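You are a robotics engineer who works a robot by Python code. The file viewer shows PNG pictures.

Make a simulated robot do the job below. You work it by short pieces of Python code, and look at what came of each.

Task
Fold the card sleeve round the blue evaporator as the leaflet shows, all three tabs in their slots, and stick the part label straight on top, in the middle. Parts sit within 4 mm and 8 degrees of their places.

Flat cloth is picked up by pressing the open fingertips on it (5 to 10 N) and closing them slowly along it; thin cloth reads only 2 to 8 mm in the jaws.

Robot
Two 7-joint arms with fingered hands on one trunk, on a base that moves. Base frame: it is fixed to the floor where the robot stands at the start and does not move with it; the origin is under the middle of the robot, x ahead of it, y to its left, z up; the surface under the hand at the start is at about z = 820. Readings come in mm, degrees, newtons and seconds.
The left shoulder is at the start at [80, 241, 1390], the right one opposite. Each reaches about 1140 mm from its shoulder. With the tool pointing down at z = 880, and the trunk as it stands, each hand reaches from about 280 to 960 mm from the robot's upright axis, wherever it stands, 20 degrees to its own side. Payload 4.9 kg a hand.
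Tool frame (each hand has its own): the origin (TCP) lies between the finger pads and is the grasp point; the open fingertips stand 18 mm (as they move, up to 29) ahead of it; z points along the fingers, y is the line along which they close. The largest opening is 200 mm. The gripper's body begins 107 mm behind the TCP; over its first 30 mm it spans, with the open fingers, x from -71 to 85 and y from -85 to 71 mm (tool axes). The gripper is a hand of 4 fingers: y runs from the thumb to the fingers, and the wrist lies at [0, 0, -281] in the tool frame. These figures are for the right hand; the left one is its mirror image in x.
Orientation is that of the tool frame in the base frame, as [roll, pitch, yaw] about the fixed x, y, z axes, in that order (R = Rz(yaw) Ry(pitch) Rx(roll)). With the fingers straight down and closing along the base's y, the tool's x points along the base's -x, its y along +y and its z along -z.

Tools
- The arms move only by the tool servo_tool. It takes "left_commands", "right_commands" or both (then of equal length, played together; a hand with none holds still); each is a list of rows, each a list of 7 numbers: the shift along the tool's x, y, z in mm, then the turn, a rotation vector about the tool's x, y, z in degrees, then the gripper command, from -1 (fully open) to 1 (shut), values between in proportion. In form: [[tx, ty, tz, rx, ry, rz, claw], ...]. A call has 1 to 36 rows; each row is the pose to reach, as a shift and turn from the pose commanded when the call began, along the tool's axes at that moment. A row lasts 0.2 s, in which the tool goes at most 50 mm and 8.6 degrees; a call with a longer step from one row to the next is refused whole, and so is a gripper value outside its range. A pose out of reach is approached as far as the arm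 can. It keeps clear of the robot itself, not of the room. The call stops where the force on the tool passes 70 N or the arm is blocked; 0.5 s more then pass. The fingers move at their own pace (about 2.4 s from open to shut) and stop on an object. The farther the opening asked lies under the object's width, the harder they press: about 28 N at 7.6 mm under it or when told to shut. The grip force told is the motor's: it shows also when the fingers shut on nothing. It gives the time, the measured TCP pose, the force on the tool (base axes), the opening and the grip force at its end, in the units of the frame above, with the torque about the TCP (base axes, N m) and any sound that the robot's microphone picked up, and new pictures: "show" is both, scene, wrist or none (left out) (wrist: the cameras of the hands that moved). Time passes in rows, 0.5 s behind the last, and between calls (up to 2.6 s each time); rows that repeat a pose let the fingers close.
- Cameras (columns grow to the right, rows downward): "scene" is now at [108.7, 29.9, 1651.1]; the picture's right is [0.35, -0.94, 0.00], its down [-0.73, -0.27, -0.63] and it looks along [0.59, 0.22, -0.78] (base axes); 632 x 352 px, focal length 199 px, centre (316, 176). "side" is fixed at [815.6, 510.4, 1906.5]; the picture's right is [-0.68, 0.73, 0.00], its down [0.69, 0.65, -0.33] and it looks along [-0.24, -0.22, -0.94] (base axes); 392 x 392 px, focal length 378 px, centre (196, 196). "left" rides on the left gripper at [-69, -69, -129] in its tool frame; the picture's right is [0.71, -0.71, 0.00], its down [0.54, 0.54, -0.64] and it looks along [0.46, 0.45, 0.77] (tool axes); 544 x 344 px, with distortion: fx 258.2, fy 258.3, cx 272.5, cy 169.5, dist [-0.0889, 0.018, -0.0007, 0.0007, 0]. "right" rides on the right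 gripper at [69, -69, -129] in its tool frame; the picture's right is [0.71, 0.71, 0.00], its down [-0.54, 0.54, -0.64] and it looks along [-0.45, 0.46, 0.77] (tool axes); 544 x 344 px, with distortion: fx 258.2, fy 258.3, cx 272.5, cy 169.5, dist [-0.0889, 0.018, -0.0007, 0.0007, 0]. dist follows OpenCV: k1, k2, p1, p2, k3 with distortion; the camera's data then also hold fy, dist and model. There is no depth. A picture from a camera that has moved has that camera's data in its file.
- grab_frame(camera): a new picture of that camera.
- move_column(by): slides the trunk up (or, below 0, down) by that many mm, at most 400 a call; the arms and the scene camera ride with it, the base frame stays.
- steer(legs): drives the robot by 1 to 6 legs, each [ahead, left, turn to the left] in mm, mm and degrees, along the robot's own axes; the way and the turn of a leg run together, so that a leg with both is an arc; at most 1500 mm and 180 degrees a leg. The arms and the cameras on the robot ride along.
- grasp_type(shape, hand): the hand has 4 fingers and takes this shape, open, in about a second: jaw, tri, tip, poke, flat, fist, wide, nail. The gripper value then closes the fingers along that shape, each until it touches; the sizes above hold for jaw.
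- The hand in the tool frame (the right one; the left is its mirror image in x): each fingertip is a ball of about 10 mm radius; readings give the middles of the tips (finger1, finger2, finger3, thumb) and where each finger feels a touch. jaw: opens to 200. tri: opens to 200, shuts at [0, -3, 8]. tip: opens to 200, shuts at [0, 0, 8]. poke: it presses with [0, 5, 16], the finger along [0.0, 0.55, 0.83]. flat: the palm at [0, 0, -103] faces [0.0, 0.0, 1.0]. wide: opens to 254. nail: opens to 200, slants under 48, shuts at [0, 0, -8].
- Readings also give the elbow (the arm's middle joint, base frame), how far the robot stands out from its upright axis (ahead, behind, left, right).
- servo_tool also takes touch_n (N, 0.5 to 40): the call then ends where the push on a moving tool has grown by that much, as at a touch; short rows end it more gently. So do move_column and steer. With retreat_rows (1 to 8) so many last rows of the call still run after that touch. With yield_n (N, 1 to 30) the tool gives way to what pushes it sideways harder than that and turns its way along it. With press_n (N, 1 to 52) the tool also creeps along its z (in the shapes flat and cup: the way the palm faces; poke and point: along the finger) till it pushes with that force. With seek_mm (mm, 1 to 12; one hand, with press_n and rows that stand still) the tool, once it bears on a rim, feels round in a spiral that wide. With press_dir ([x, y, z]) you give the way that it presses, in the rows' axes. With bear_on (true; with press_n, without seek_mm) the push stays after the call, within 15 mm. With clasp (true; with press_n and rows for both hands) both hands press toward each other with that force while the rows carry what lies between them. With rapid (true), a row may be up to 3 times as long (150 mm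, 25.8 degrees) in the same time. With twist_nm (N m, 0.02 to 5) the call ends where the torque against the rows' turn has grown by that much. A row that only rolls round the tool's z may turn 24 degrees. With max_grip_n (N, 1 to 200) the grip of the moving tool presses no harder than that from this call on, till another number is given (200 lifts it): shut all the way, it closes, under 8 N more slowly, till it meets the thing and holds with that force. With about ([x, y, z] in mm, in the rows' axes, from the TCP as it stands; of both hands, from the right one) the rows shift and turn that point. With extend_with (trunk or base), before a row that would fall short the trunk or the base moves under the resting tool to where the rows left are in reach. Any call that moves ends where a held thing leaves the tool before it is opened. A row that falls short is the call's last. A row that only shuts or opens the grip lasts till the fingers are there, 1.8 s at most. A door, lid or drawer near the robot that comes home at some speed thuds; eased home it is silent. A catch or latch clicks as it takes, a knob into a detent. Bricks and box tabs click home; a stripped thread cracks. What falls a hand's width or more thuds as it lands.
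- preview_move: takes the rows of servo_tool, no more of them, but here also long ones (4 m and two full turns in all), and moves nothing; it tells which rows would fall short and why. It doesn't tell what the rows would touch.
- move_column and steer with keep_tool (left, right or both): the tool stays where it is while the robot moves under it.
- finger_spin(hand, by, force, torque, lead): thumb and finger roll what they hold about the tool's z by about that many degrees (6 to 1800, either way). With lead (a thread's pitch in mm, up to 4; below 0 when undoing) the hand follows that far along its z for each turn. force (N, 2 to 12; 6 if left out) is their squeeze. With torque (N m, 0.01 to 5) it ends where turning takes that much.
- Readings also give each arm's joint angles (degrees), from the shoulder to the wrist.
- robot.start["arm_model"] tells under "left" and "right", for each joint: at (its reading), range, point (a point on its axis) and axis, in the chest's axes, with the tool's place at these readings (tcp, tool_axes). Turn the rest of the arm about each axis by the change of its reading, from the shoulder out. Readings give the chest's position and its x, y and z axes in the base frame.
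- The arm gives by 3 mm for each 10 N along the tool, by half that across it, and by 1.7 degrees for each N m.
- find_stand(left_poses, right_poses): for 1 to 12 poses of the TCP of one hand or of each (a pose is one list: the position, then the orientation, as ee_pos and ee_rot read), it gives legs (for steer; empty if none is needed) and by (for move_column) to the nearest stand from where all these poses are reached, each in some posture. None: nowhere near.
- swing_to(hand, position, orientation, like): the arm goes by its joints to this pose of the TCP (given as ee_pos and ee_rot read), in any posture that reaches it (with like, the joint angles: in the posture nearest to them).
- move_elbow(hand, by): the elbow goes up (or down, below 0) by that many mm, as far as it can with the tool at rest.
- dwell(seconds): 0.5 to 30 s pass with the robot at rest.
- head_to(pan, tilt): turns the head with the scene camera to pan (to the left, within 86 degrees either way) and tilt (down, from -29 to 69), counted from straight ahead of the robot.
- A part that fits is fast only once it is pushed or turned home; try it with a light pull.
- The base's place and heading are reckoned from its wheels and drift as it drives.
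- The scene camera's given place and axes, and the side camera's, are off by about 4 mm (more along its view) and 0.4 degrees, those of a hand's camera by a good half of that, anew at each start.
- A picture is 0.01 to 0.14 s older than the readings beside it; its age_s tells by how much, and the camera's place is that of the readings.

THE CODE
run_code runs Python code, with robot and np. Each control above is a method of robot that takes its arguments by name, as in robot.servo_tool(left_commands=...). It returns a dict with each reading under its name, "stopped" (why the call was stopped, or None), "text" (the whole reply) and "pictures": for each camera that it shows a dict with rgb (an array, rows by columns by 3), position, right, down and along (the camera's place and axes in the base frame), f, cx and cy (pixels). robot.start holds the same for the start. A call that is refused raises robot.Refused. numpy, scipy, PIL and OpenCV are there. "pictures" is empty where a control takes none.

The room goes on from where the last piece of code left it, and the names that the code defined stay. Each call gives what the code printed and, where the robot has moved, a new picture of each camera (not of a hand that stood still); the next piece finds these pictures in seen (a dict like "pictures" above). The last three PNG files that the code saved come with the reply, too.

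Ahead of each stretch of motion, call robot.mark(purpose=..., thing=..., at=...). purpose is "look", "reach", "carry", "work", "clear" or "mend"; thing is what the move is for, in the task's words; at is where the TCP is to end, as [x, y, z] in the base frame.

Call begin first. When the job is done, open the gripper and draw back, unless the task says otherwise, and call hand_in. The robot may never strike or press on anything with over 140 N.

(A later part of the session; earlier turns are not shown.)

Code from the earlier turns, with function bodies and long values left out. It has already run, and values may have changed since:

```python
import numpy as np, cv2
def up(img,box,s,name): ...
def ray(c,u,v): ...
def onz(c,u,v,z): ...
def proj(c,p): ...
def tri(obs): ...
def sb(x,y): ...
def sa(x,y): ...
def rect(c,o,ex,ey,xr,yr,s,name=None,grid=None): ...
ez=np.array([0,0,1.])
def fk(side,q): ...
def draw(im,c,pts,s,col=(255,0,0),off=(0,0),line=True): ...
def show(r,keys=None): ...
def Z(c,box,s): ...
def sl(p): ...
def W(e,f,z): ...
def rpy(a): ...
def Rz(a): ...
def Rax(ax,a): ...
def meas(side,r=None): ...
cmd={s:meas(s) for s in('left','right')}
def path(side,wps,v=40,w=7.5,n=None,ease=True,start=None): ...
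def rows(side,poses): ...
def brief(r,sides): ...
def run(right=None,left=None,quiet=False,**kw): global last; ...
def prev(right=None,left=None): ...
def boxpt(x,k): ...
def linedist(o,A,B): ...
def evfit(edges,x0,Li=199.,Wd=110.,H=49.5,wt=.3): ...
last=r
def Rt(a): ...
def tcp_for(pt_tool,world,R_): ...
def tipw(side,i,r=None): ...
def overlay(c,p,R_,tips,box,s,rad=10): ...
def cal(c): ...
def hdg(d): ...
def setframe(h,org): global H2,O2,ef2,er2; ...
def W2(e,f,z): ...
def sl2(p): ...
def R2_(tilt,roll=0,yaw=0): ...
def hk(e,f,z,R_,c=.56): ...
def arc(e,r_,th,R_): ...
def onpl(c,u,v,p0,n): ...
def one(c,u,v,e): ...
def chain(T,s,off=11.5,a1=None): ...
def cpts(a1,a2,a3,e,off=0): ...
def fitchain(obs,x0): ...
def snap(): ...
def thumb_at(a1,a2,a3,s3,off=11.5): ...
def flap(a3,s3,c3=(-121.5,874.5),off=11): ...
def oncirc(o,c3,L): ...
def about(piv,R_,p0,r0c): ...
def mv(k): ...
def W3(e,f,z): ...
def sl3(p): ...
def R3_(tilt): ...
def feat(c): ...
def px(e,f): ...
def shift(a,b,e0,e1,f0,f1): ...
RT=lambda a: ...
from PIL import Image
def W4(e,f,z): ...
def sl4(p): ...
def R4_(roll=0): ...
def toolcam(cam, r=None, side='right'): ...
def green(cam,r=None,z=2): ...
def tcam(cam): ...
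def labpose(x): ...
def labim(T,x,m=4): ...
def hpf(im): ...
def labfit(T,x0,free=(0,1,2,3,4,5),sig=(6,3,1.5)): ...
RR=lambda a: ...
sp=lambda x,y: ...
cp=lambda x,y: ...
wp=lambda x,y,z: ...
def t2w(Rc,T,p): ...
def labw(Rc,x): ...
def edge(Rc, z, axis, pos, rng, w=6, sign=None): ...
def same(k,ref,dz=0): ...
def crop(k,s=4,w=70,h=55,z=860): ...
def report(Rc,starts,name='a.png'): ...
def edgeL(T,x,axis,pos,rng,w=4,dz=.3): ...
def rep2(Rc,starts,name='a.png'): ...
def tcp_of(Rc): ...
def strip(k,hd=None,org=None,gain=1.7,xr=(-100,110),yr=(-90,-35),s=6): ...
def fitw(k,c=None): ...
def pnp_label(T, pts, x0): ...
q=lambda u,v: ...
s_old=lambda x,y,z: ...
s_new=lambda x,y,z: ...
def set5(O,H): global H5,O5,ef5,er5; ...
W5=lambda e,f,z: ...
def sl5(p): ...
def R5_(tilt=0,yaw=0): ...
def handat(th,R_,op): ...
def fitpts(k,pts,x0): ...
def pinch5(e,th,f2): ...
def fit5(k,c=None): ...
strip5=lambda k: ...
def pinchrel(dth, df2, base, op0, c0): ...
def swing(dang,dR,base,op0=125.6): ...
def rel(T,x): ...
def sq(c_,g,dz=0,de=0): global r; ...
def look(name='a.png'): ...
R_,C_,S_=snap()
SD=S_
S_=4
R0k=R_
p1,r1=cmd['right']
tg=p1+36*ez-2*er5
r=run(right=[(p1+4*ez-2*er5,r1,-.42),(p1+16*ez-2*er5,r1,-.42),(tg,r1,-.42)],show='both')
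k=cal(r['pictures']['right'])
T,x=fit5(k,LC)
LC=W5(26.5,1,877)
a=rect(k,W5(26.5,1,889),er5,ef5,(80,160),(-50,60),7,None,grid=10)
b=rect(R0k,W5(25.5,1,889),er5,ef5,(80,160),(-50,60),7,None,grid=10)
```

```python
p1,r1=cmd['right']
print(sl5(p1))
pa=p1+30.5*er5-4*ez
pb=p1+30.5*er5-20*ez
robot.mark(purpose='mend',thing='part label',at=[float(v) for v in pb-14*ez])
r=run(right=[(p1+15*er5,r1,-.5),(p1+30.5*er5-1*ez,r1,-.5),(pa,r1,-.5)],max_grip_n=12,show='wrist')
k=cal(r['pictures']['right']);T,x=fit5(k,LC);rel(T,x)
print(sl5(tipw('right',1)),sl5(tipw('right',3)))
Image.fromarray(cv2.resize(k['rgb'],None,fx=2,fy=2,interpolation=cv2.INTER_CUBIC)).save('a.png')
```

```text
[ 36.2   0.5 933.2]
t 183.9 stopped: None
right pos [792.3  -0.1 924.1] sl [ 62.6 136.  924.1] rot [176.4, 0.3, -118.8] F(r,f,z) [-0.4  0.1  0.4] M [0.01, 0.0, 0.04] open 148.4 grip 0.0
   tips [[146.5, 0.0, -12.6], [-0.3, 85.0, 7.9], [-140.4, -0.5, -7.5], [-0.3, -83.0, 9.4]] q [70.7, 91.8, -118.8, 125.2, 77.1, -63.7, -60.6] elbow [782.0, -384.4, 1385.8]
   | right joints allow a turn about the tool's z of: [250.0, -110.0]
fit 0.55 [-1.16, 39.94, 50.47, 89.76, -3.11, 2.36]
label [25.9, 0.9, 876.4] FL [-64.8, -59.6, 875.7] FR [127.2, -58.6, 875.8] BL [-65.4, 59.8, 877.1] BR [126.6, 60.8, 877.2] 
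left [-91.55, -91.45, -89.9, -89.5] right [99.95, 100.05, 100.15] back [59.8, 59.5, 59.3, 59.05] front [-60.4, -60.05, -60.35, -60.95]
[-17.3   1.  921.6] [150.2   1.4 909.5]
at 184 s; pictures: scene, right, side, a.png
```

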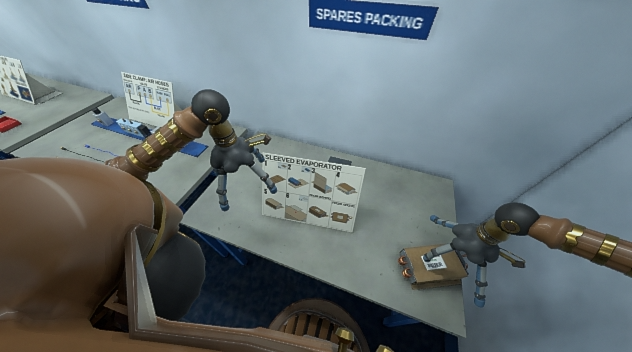

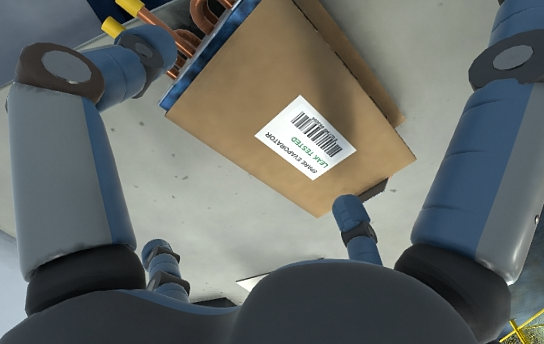

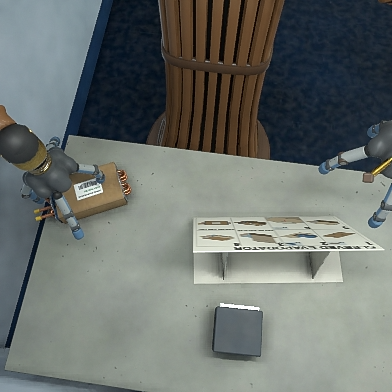

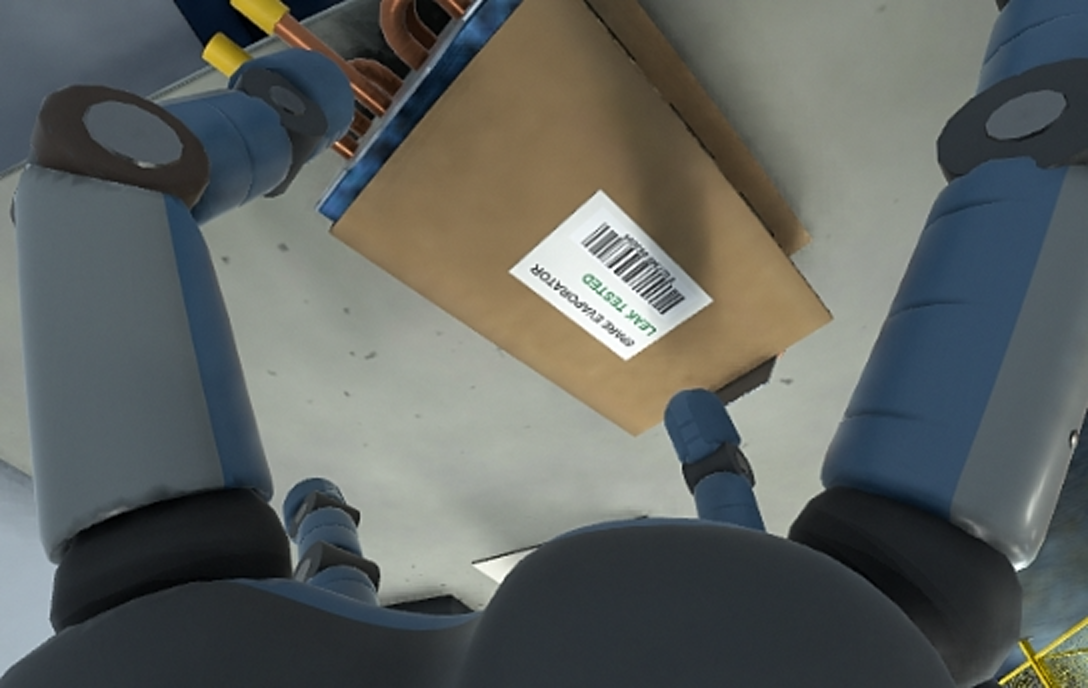

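```python
p1,r1=cmd['right']
cmd['right']=(p1-4.6*ez,r1);p1,r1=cmd['right']
r2=Rax(ef5,-1.3)*r1
print('tips pred',sl5(p1+r2.apply([0,85,8])),sl5(p1+r2.apply([0,-83,9])), sl5(p1+r1.apply([0,85,8])),sl5(p1+r1.apply([0,-83,9])))
```

```text
tips pred [-18.5   0.5 919.6] [149.4   0.6 912.7] [-18.6   0.5 921.5] [149.1   0.6 910.8]
at 184 s; pictures: none, as the robot has not moved
```

```python
robot.mark(purpose='mend',thing='part label',at=[float(v) for v in p1-31*ez+1.5*er5])
r=run(right=[(p1-dz*ez+1.5*er5,r2,-.5) for dz in (8,16,22,26,29,31,33,35)],touch_n=2,show='wrist')
k,T,x=look()
print(sl5(tipw('right',1)),sl5(tipw('right',3)),r['right_touch'])
```

```text
t 186.3 stopped: stopped in row 8 (right hand): the force on the tool changed by as much as was asked; the commanded pose now lies on the row's line, as far along as the tool got
right pos [793.8  -1.8 893.1] sl [ 64.9 135.9 893.1] rot [177.7, -0.2, -118.8] F(r,f,z) [0.1 0.5 0. ] M [0.0, -0.04, 0.01] open 150.7 grip 0.0
   tips [[146.5, 0.0, -12.6], [-0.3, 85.0, 7.9], [-140.4, -0.5, -7.5], [-0.3, -83.0, 9.4]] q [69.6, 89.3, -121.6, 123.6, 72.6, -63.3, -59.0] elbow [783.1, -372.9, 1364.6]
   | right joints allow a turn about the tool's z of: [260.0, -120.0]
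   | stopped in row 8 (right hand): the force on the tool changed by as much as was asked; the commanded pose now lies on the row's line, as far along as the tool got
F 0.2 0.5 0.0 Mf -0.04
fit 0.5 [-0.1, 43.09, 18.25, 89.78, -2.32, 1.24]
label [26.8, 0.0, 877.2] FL [-63.9, -60.5, 876.8] FR [128.1, -59.5, 876.5] BL [-64.5, 58.9, 878.0] BR [127.4, 59.9, 877.6] 
left [-91.5, -91.5, -89.75, -89.35] right [99.85, 99.95, 100.05] back [59.6, 59.35, 58.95, 58.8] front [-60.35, -59.9, -60.35, -60.9]
Traceback (most recent call last):
  File "code157", line 4, in <module>
    print(sl5(tipw('right',1)),sl5(tipw('right',3)),r['right_touch'])
                                                    ~^^^^^^^^^^^^^^^
KeyError: 'right_touch'
at 186 s; pictures: scene, right, side, a.png
```

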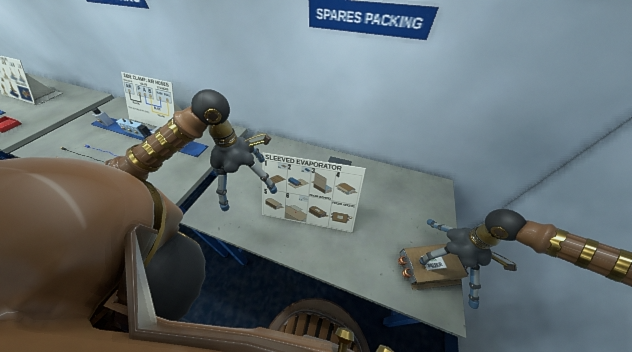

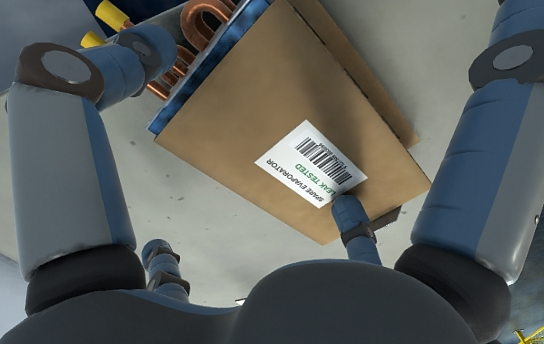

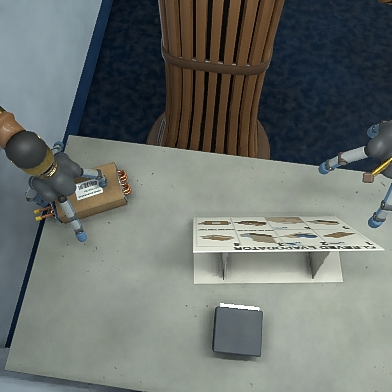

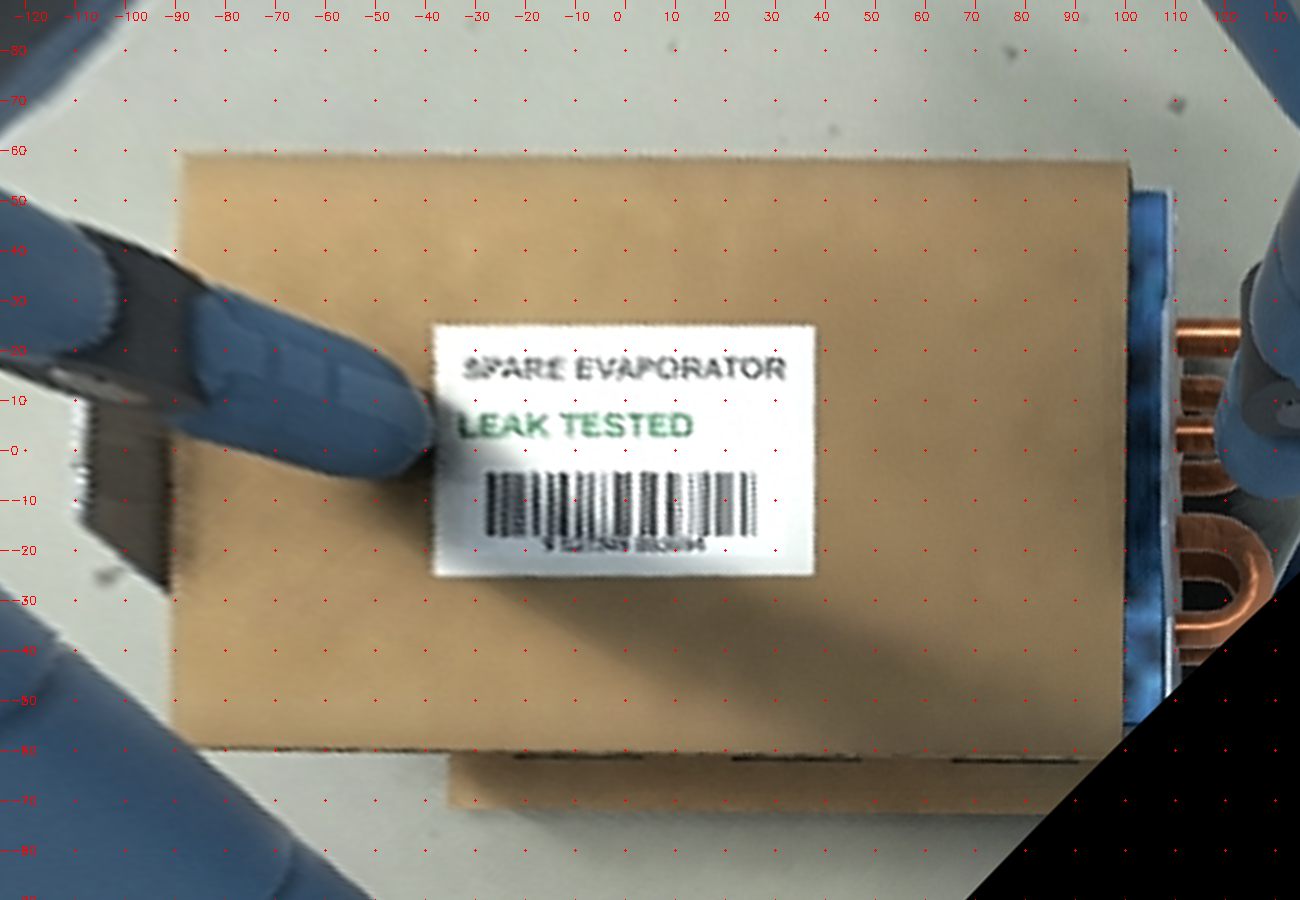

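```python
def st():
    print(sl5(tipw('right',1)),sl5(tipw('right',3)),r.get('right_touch'),[l for l in r['text'].split('\n') if 'sound' in l or 'click' in l])
p1,r1=cmd['right']
robot.mark(purpose='mend',thing='part label',at=[float(v) for v in p1-3*ez-3*er5])
r=run(right=[(p1-3*ez,r1,-.47),(p1-3*ez,r1,-.41),(p1-3*ez-1.5*er5,r1,-.36),(p1-3*ez-3*er5,r1,-.31),(p1-3*ez-3*er5,r1,-.31)],max_grip_n=12,show='wrist')
k,T,x=look();st()
```

```text
t 188.7 stopped: None
right pos [792.3   1.3 891.9] sl [ 61.6 136.9 891.9] rot [177.0, 0.0, -118.9] F(r,f,z) [2.4 0.9 5.4] M [0.2, 0.31, 0.03] open 124.0 grip 0.1
   tips [[145.7, -0.2, -12.6], [0.1, 68.6, 7.2], [-144.1, 0.4, -12.0], [-0.3, -74.6, 8.2]] q [69.6, 88.9, -121.6, 123.4, 73.1, -63.1, -59.5] elbow [782.2, -379.0, 1361.3]
   | right_touch: [-, [-1.7, 69.2, 18.4], -, -]
   | right joints allow a turn about the tool's z of: [260.0, -120.0]
F 2.5 0.1 5.4 Mf 0.37
fit 1.35 [-5.88, 32.11, 6.03, 96.24, -4.99, 16.08]
label [35.5, -4.7, 887.5] FL [-60.9, -54.6, 877.5] FR [126.8, -74.2, 912.9] BL [-46.0, 63.1, 864.1] BR [141.7, 43.5, 899.5] 
left [-97.15, -97.3, -88.9, -94.7] right [97.55, 95.85, 98.1] back [62.3, 61.9, 61.2, 59.15] front [-60.65, -60.25, -60.8, -59.5]
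[ -1.6   2.  888.3] [141.4   2.4 879.8] [None, [-1.7, 69.2, 18.4], None, None] []
at 189 s; pictures: scene, right, side, a.png
```

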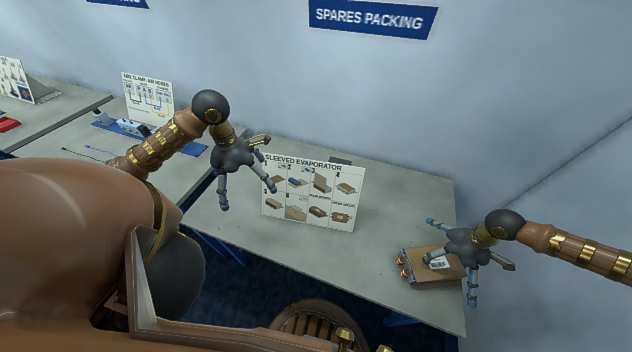

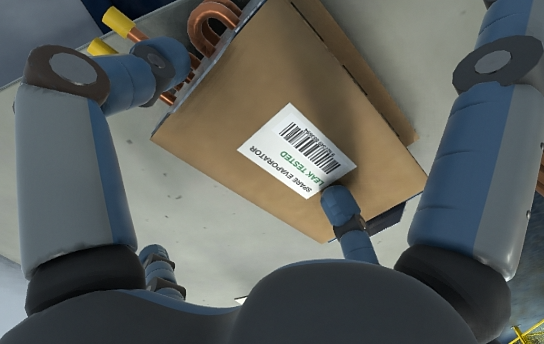

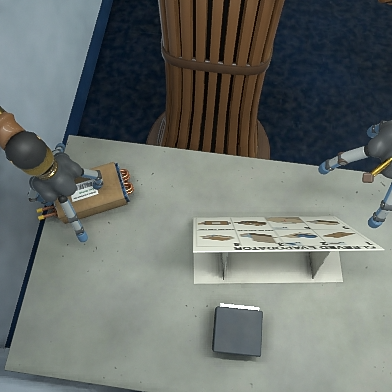

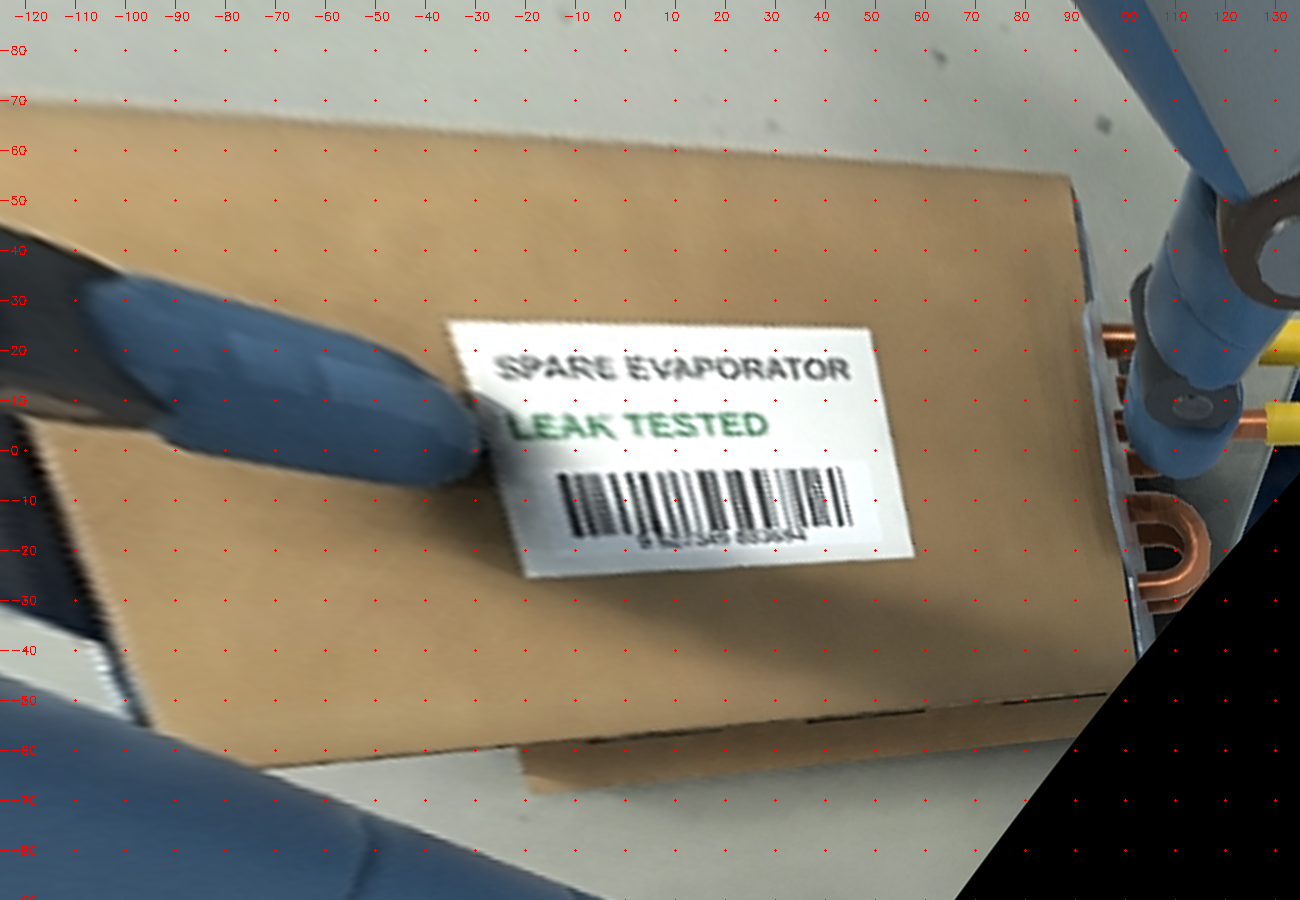

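```python
LC=W5(39,1,877)
k,T,x=look();st();print(r['text'])
Image.fromarray(cv2.resize(k['rgb'],None,fx=2,fy=2,interpolation=cv2.INTER_CUBIC)).save('b.png')
```

```text
F 2.5 0.1 5.4 Mf 0.37
fit 0.45 [-0.71, 26.35, 17.05, 90.06, -2.88, 1.69]
label [40.7, 0.4, 876.2] FL [-50.3, -59.5, 875.5] FR [141.7, -59.6, 875.4] BL [-50.2, 59.9, 877.1] BR [141.8, 59.8, 877.0] 
left [-97.2, -90.2, -97.25, -92.8] right [94.8, 97.15, 97.4] back [59.15, 59.05, 58.95, 58.85] front [-60.85, -60.5, -60.7, -61.1]
[ -1.6   2.  888.3] [141.4   2.4 879.8] [None, [-1.7, 69.2, 18.4], None, None] []
time_s: 188.7
left_ee_pos: [308.1, 582.5, 1110.2]
left_ee_rot: [-179.7, 0.1, -145.7]
left_wrist_force: [0.5, 0.8, -0.1]
left_moment: [0.03, 0.02, 0.02]
left_opening: 200.2
left_grasp_force: 0.1
left_shape: jaw
left_fingertips: [[-110.4, -0.4, 8.0], [0.5, 109.4, 7.9], [110.5, 0.1, 7.8], [0.4, -110.8, 8.4]]
left_joint angles: [-90.5, -66.1, 102.1, 139.5, 82.6, -115.2, 135.8]
left_elbow: [-69.7, 616.1, 1219.2]
right_ee_pos: [792.3, 1.3, 891.9]
right_ee_rot: [177.0, 0.0, -118.9]
right_wrist_force: [2.3, -1.1, 5.4]
right_moment: [0.2, 0.31, 0.03]
right_opening: 124.0
right_grasp_force: 0.1
right_shape: nail
right_fingertips: [[145.7, -0.2, -12.6], [0.1, 68.6, 7.2], [-144.1, 0.4, -12.0], [-0.3, -74.6, 8.2]]
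right_touch: [-, [-1.7, 69.2, 18.4], -, -]
right_joint angles: [69.6, 88.9, -121.6, 123.4, 73.1, -63.1, -59.5]
right_elbow: [782.2, -379.0, 1361.3]
right joints allow a turn about the tool's z of: [260.0, -120.0]
trunk travel left (down, up): [-410.0, 430.0]
robot x, y, heading: [197.0, 3.6, 34.2]
stands out: [636.0, 300.0, 745.0, 733.0]
chest position: [198.1, 7.7, 1392.9]
chest axes: [[0.8251, 0.565, -0.0028], [-0.565, 0.8251, 0.0], [0.0023, 0.0015, 1.0]]
head pan, tilt: [20.6, 50.7]
at 189 s; pictures: a.png, b.png
```

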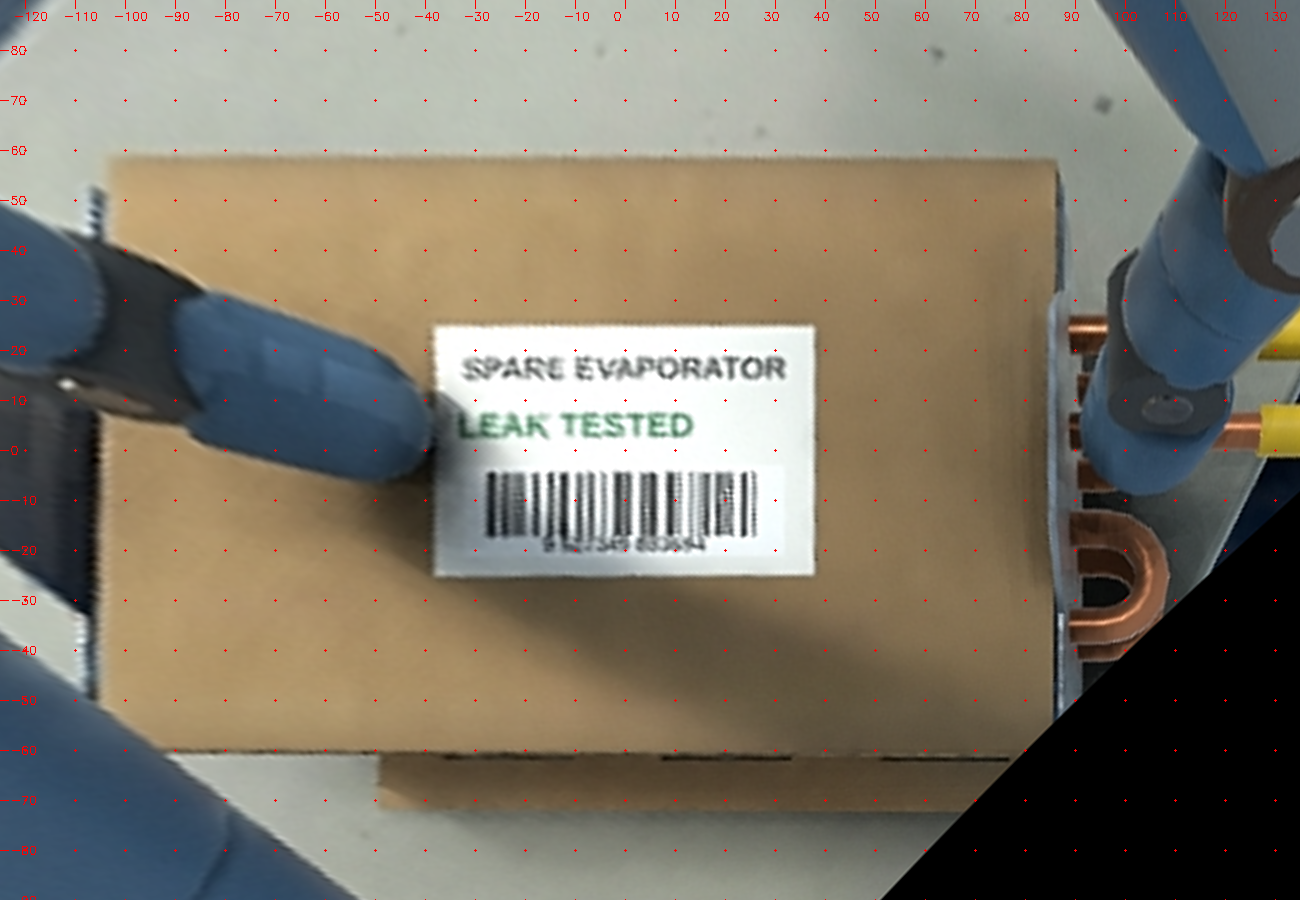

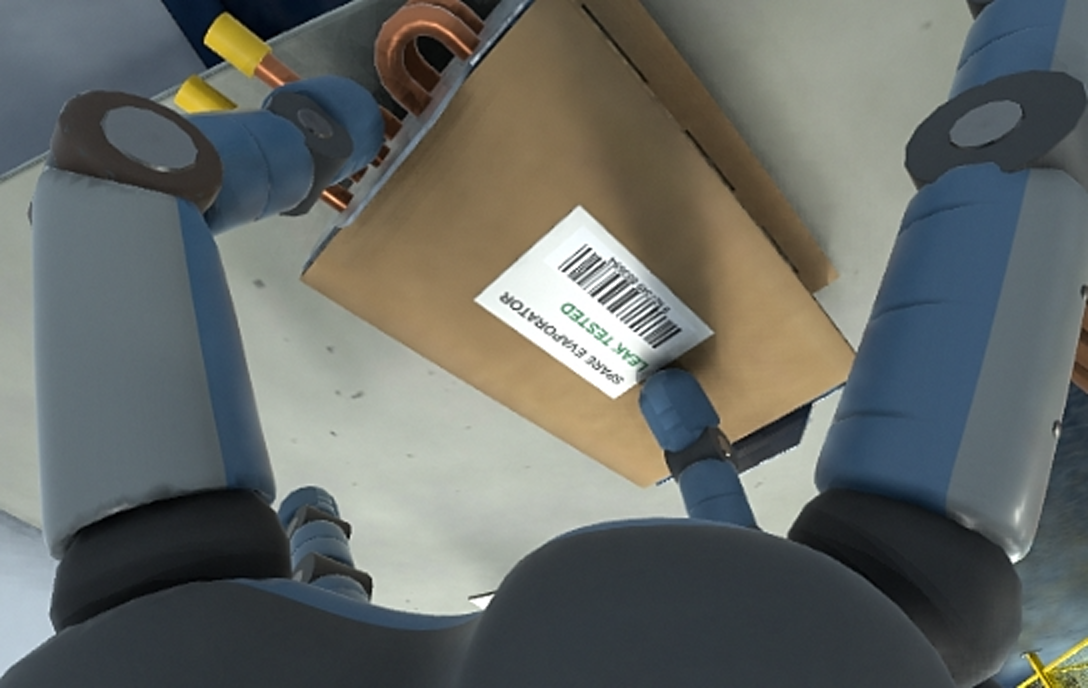

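```python
p1,r1=cmd['right'];print(sl5(p1),sl5(meas('right')[0]))
pm=meas('right')[0]
# target: thumb centre at e=87.5, 5 mm above touching
th=W5(87.5,0.5,877.2+11.6+5)
pt=th-r1.apply([0,-55,8]);print(sl5(pt))
robot.mark(purpose='mend',thing='part label',at=[float(v) for v in pt])
top=p1+31*ez+1*er5
ps=[(p1+8*ez+1*er5,r1,-.33),(p1+20*ez+1*er5,r1,-.33),(top,r1,-.33),(top-6*er5,r1,-.25),(top-18*er5,r1,-.1),(np.r_[pt[:2],top[2]]+6*er5,r1,.05),(np.r_[pt[:2],top[2]-6],r1,.1),(pt,r1,.1)]
print([sl5(p).tolist() for p,_,_ in ps])
r=run(right=ps,max_grip_n=12,show='wrist')
LC=W5(40.7,.4,877)
k,T,x=look();st()
```

```text
[ 67.1   0.1 890.1] [ 67.3   2.1 891.9]
[ 32.9   0.4 904. ]
[[68.1, 0.1, 898.1], [68.1, 0.1, 910.1], [68.1, 0.1, 921.1], [62.1, 0.1, 921.1], [50.1, 0.1, 921.1], [38.9, 0.4, 921.1], [32.9, 0.4, 915.1], [32.9, 0.4, 904.0]]
t 190.8 stopped: None
right pos [761.8  18.2 904.9] sl [ 28.3 126.7 904.9] rot [177.7, -0.1, -118.7] F(r,f,z) [ 0.4 -0.4  0.4] M [0.0, 0.01, 0.0] open 90.3 grip 0.1
   tips [[141.1, 0.3, -10.1], [-0.1, 53.1, 8.0], [-145.0, -0.3, -12.0], [-0.5, -55.6, 7.5]] q [67.9, 88.6, -120.7, 127.8, 70.7, -65.7, -53.0] elbow [790.1, -366.6, 1360.3]
   | right joints allow a turn about the tool's z of: [250.0, -130.0]
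F 0.3 -0.5 0.4 Mf 0.01
fit 0.37 [-0.94, -9.33, 27.48, 90.0, -2.31, 0.96]
label [39.4, 0.4, 877.4] FL [-51.4, -59.8, 877.0] FR [140.5, -59.4, 876.3] BL [-51.7, 59.5, 878.4] BR [140.3, 60.0, 877.7] 
left [-96.3, -90.85, -95.9, -92.9] right [95.7, 98.55, 98.1] back [59.4, 59.25, 59.1, 59.0] front [-60.8, -60.5, -61.0, -61.1]
[-20.9   2.  899. ] [ 87.7   2.8 895.2] None []
at 191 s; pictures: scene, right, side, a.png
```

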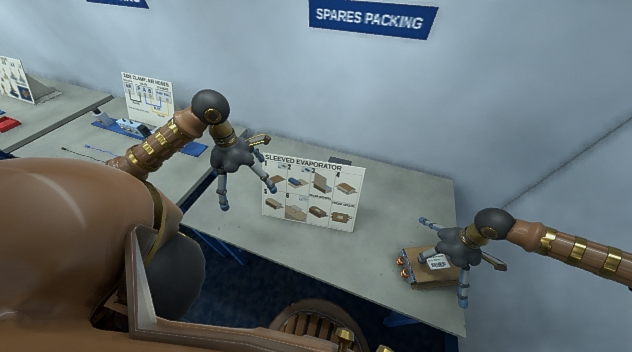

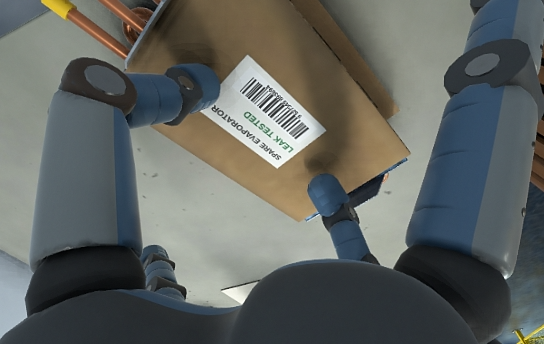

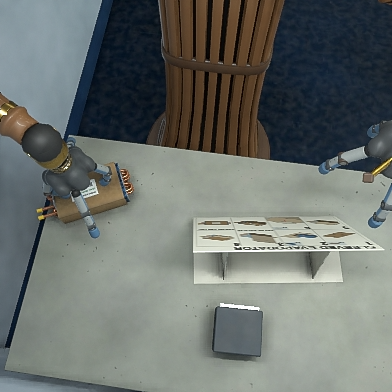

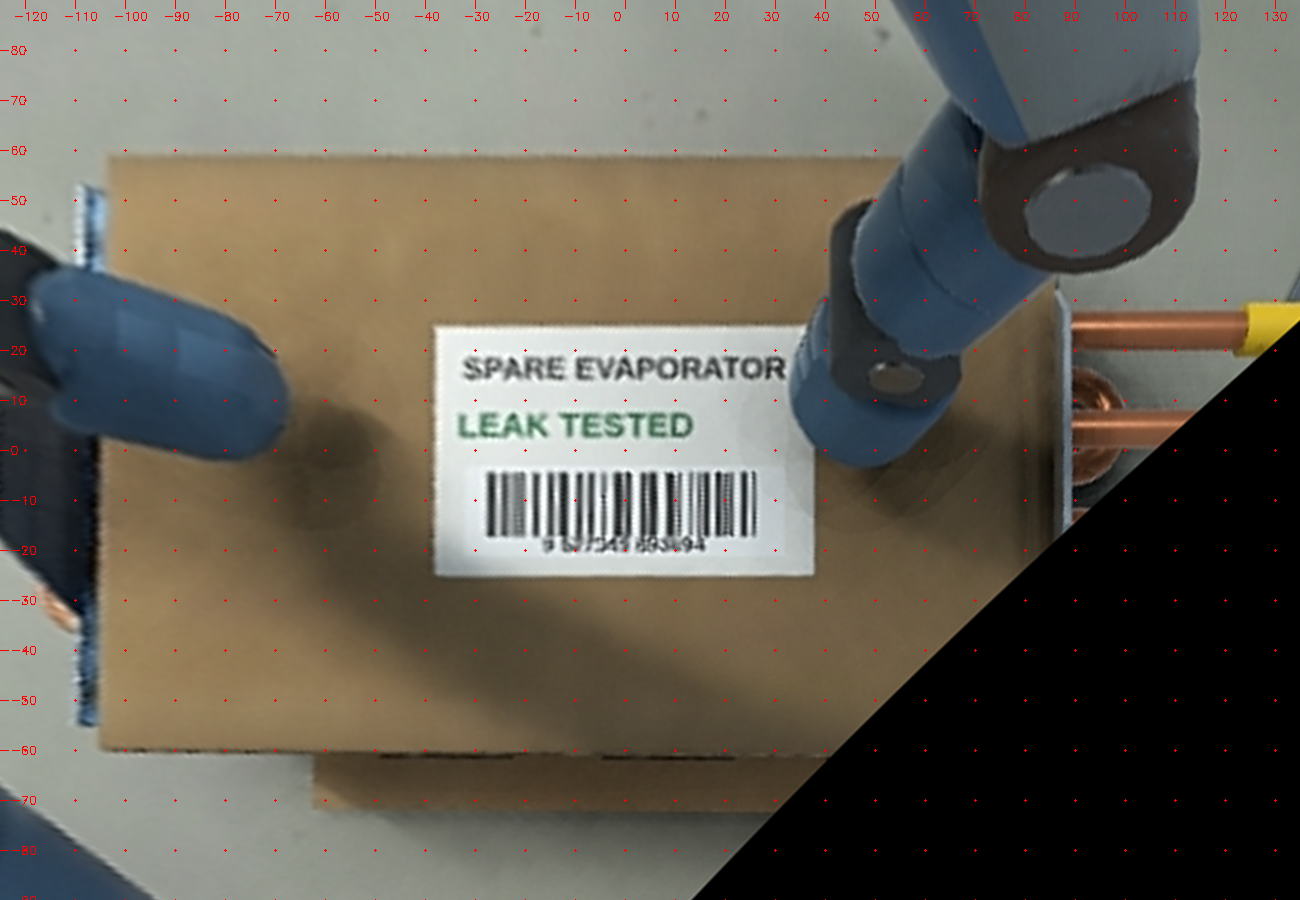

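```python
def rel2(T,x):
    o,ex,ey=labpose(x);s=5
    im=rect(T,o,ex,ey,(-125,125),(-70,70),s).astype(float)
    sat=(im[...,0]-im[...,2])/(im.sum(2)+30)
    xs=np.arange(-125,125,1/s);ys=np.arange(70,-70,-1/s)
    def ed(y,lo,hi,sg):
        row=cv2.GaussianBlur(sat[abs(ys-y)<1.5].mean(0)[None],(0,0),3)[0];g=np.gradient(row)*sg
        m=(xs>lo)&(xs<hi);i=np.argmax(g*m);return round(float(xs[i]),1)
    L=[ed(y,-112,-80,1) for y in(-57,-50,-42,45,50,56)];Rr=[ed(y,80,112,-1) for y in(-20,-10,0,10,40,55)]
    print('L',L,'R',Rr);return L,Rr
def look(name='a.png'):
    global LC
    F=np.array(r['right_wrist_force']);print('F',round(F@er5,1),round(F@ef5,1),F[2])
    k=cal(r['pictures']['right']);T,x=fit5(k,LC);rel2(T,x)
    o,ex,ey=labpose(x);rect(T,o,ex,ey,(-125,135),(-90,90),5,name,grid=10);return k,T,x
rel2(T,x)
p1,r1=cmd['right']
robot.mark(purpose='mend',thing='part label',at=[float(v) for v in p1-7.5*ez-14*er5])
r=run(right=[(p1-4*ez,r1,.1),(p1-6.5*ez,r1,.1),(p1-7.3*ez-1*er5,r1,.1),(p1-7.3*ez-3.5*er5,r1,.1),(p1-7.3*ez-6*er5,r1,.1)],show='wrist')
LC=W5(39,.4,877)
k,T,x=look();st()
```

```text
L [-105.2, -106.4, -105.6, -103.4, -103.6, -103.4] R [84.6, 87.2, 87.2, 98.6, 82.8, 84.8]
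t 192.4 stopped: None
right pos [755.7  19.7 896.9] sl [ 23.  123.4 896.9] rot [178.0, -0.1, -118.8] F(r,f,z) [0.3 0.3 1.6] M [-0.06, -0.12, 0.0] open 91.4 grip 0.0
   tips [[138.4, -0.4, -6.7], [-0.6, 55.4, 8.1], [-145.0, -0.3, -12.0], [-0.5, -55.6, 7.5]] q [67.1, 88.9, -121.3, 128.3, 70.1, -65.4, -51.5] elbow [791.2, -356.4, 1358.6]
   | right_touch: [-, -, -, [-2.0, -57.1, 19.2]]
   | right joints allow a turn about the tool's z of: [250.0, -130.0]
F 0.4 0.2 1.6
fit 0.35 [-0.77, -14.37, 21.07, 89.96, -2.05, 0.8]
label [39.8, 0.7, 876.4] FL [-51.1, -59.5, 876.2] FR [140.9, -59.0, 875.1] BL [-51.4, 59.9, 877.5] BR [140.6, 60.4, 876.4] 
L [-105.4, -106.2, -105.6, -103.4, -103.6, -103.4] R [80.4, 85.6, 87.8, 96.6, 103.4, 105.8]
[-29.3   1.  890.7] [ 81.7   1.1 887.5] [None, None, None, [-2.0, -57.1, 19.2]] []
at 192 s; pictures: scene, right, side, a.png
```

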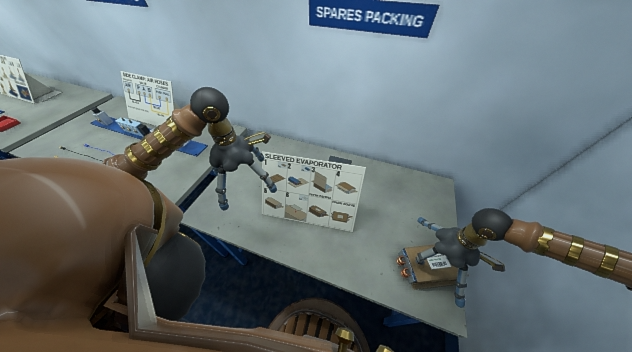

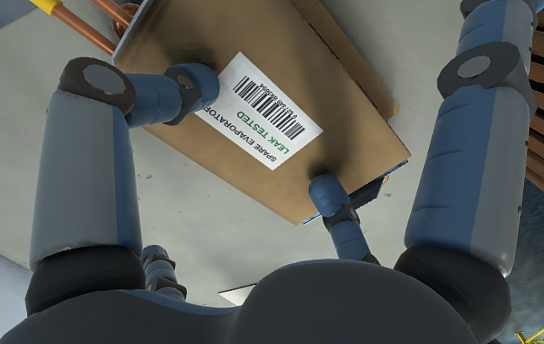

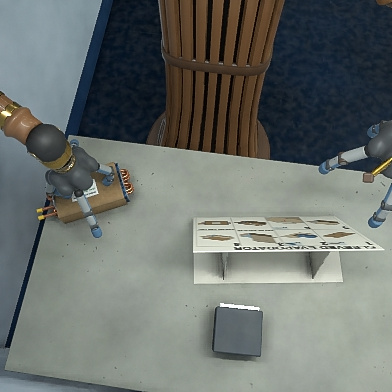

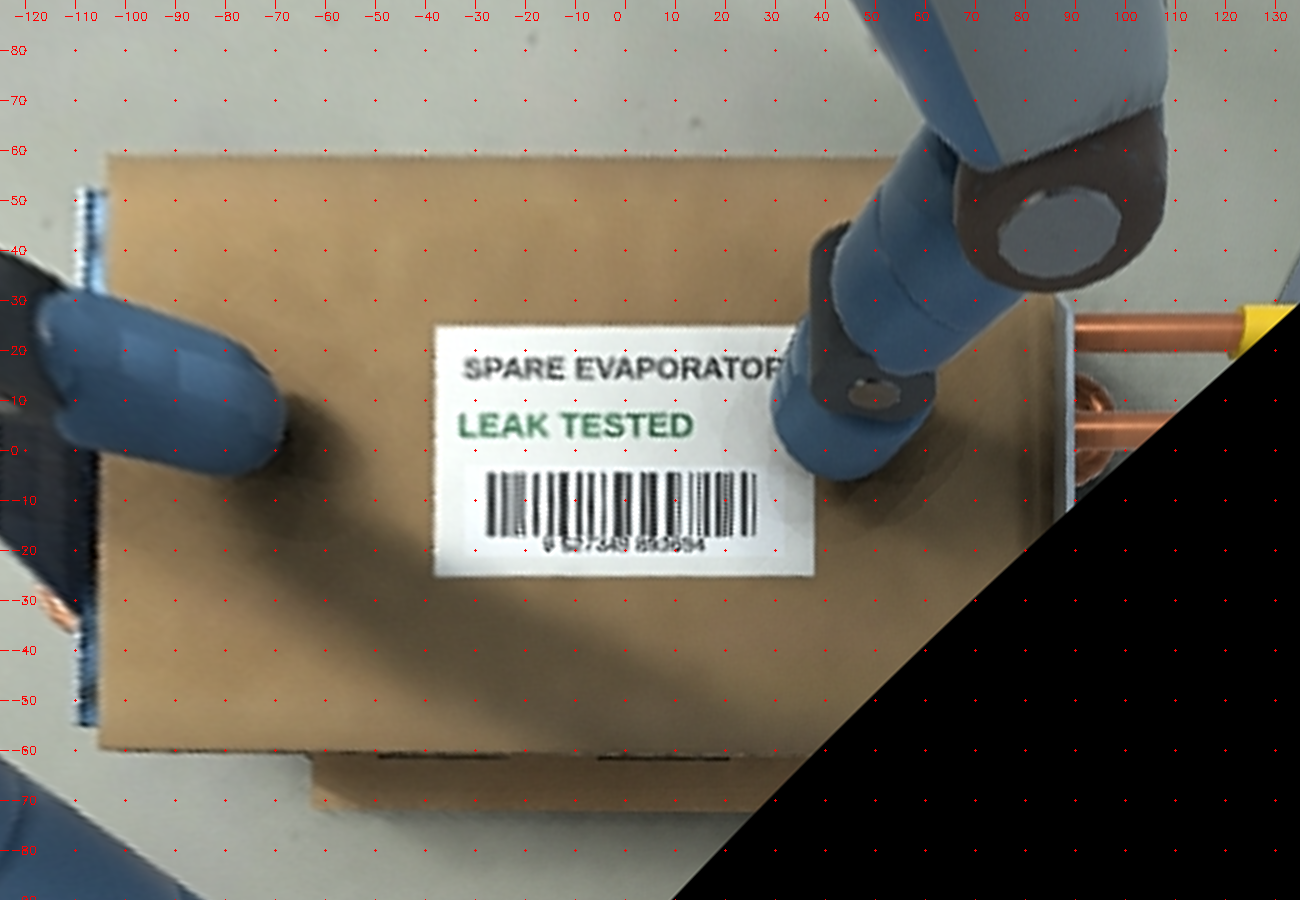

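```python
p1,r1=cmd['right']
r=run(right=[(p1-.3*ez-d*er5,r1,.1) for d in (1.5,3.5,5,6)],show='wrist')
LC=W5(36,.4,877)
k,T,x=look();st()
```

```text
t 193.7 stopped: None
right pos [750.2  24.5 898. ] sl [ 15.7 122.8 898. ] rot [178.1, 0.0, -118.7] F(r,f,z) [1.4 0.3 3.1] M [-0.11, -0.19, -0.02] open 89.7 grip 0.2
   tips [[140.0, -0.5, -8.3], [-0.6, 55.4, 8.1], [-145.0, -0.3, -12.0], [-0.1, -54.5, 7.8]] q [66.7, 88.7, -121.3, 128.8, 69.6, -65.8, -50.4] elbow [793.3, -357.3, 1356.2]
   | right_touch: [-, -, -, [-1.5, -57.8, 19.1]]
   | right joints allow a turn about the tool's z of: [250.0, -130.0]
F 1.4 -0.1 3.1
fit 0.36 [-1.2, -18.35, 21.08, 89.93, -2.03, 0.74]
label [37.4, 0.3, 877.0] FL [-53.4, -60.0, 876.6] FR [138.6, -59.3, 875.8] BL [-53.9, 59.4, 878.1] BR [138.1, 60.1, 877.3] 
L [-103.0, -103.8, -103.2, -101.2, -101.2, -101.0] R [80.0, 87.2, 96.8, 97.8, 97.6, 99.8]
[-36.4   2.4 891.7] [ 73.4   2.4 888.4] [None, None, None, [-1.5, -57.8, 19.1]] []
at 194 s; pictures: scene, right, side, a.png
```

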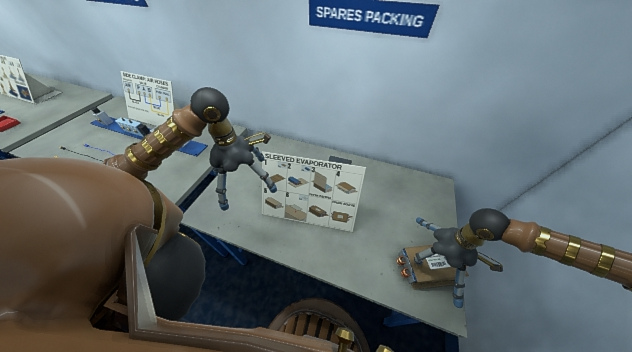

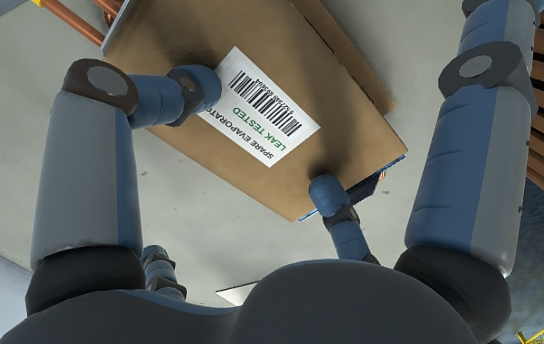

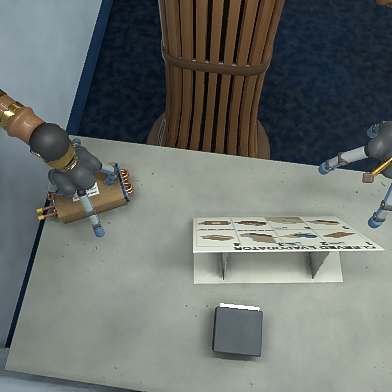

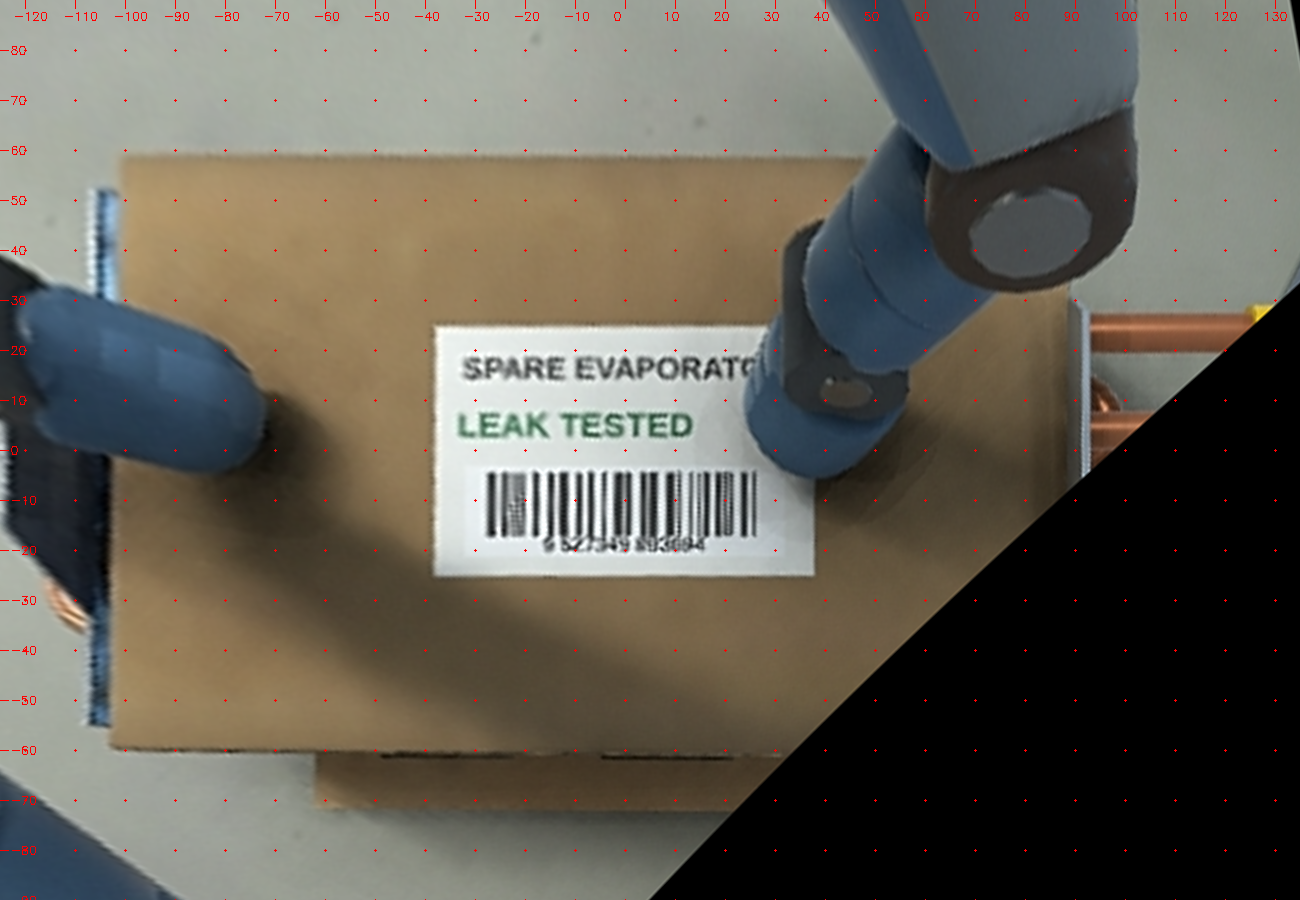

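```python
p1,r1=cmd['right']
r=run(right=[(p1-d*er5,r1,.1) for d in (1.5,3.5,5.2,6.3)],show='wrist')
LC=W5(31,.4,877)
k,T,x=look();st()
```

```text
t 195.0 stopped: None
right pos [745.3  26.5 896.3] sl [ 10.8 120.6 896.3] rot [178.4, 0.1, -118.8] F(r,f,z) [2.  0.7 5.7] M [-0.19, -0.28, 0.04] open 91.7 grip 0.0
   tips [[140.0, -0.5, -8.3], [-0.6, 55.4, 8.1], [-145.0, -0.3, -12.0], [0.5, -55.8, 8.0]] q [66.3, 88.4, -121.4, 129.4, 68.8, -66.2, -49.2] elbow [792.3, -355.3, 1353.1]
   | right_touch: [-, -, -, [-0.8, -59.5, 19.0]]
   | right joints allow a turn about the tool's z of: [250.0, -140.0]
F 2.1 0.1 5.7
fit 0.32 [-1.0, -20.68, 20.76, 90.0, -1.8, 0.59]
label [36.1, 1.4, 877.7] FL [-54.8, -58.8, 877.0] FR [137.3, -58.3, 876.7] BL [-55.1, 60.5, 878.7] BR [136.9, 61.1, 878.4] 
L [-100.2, -101.0, -100.4, -98.4, -98.4, -98.2] R [-125.0, 84.8, 91.0, 99.4, 96.6, 99.2]
[-41.6   1.9 889.8] [ 69.5   1.1 886.7] [None, None, None, [-0.8, -59.5, 19.0]] []
at 195 s; pictures: scene, right, side, a.png
```

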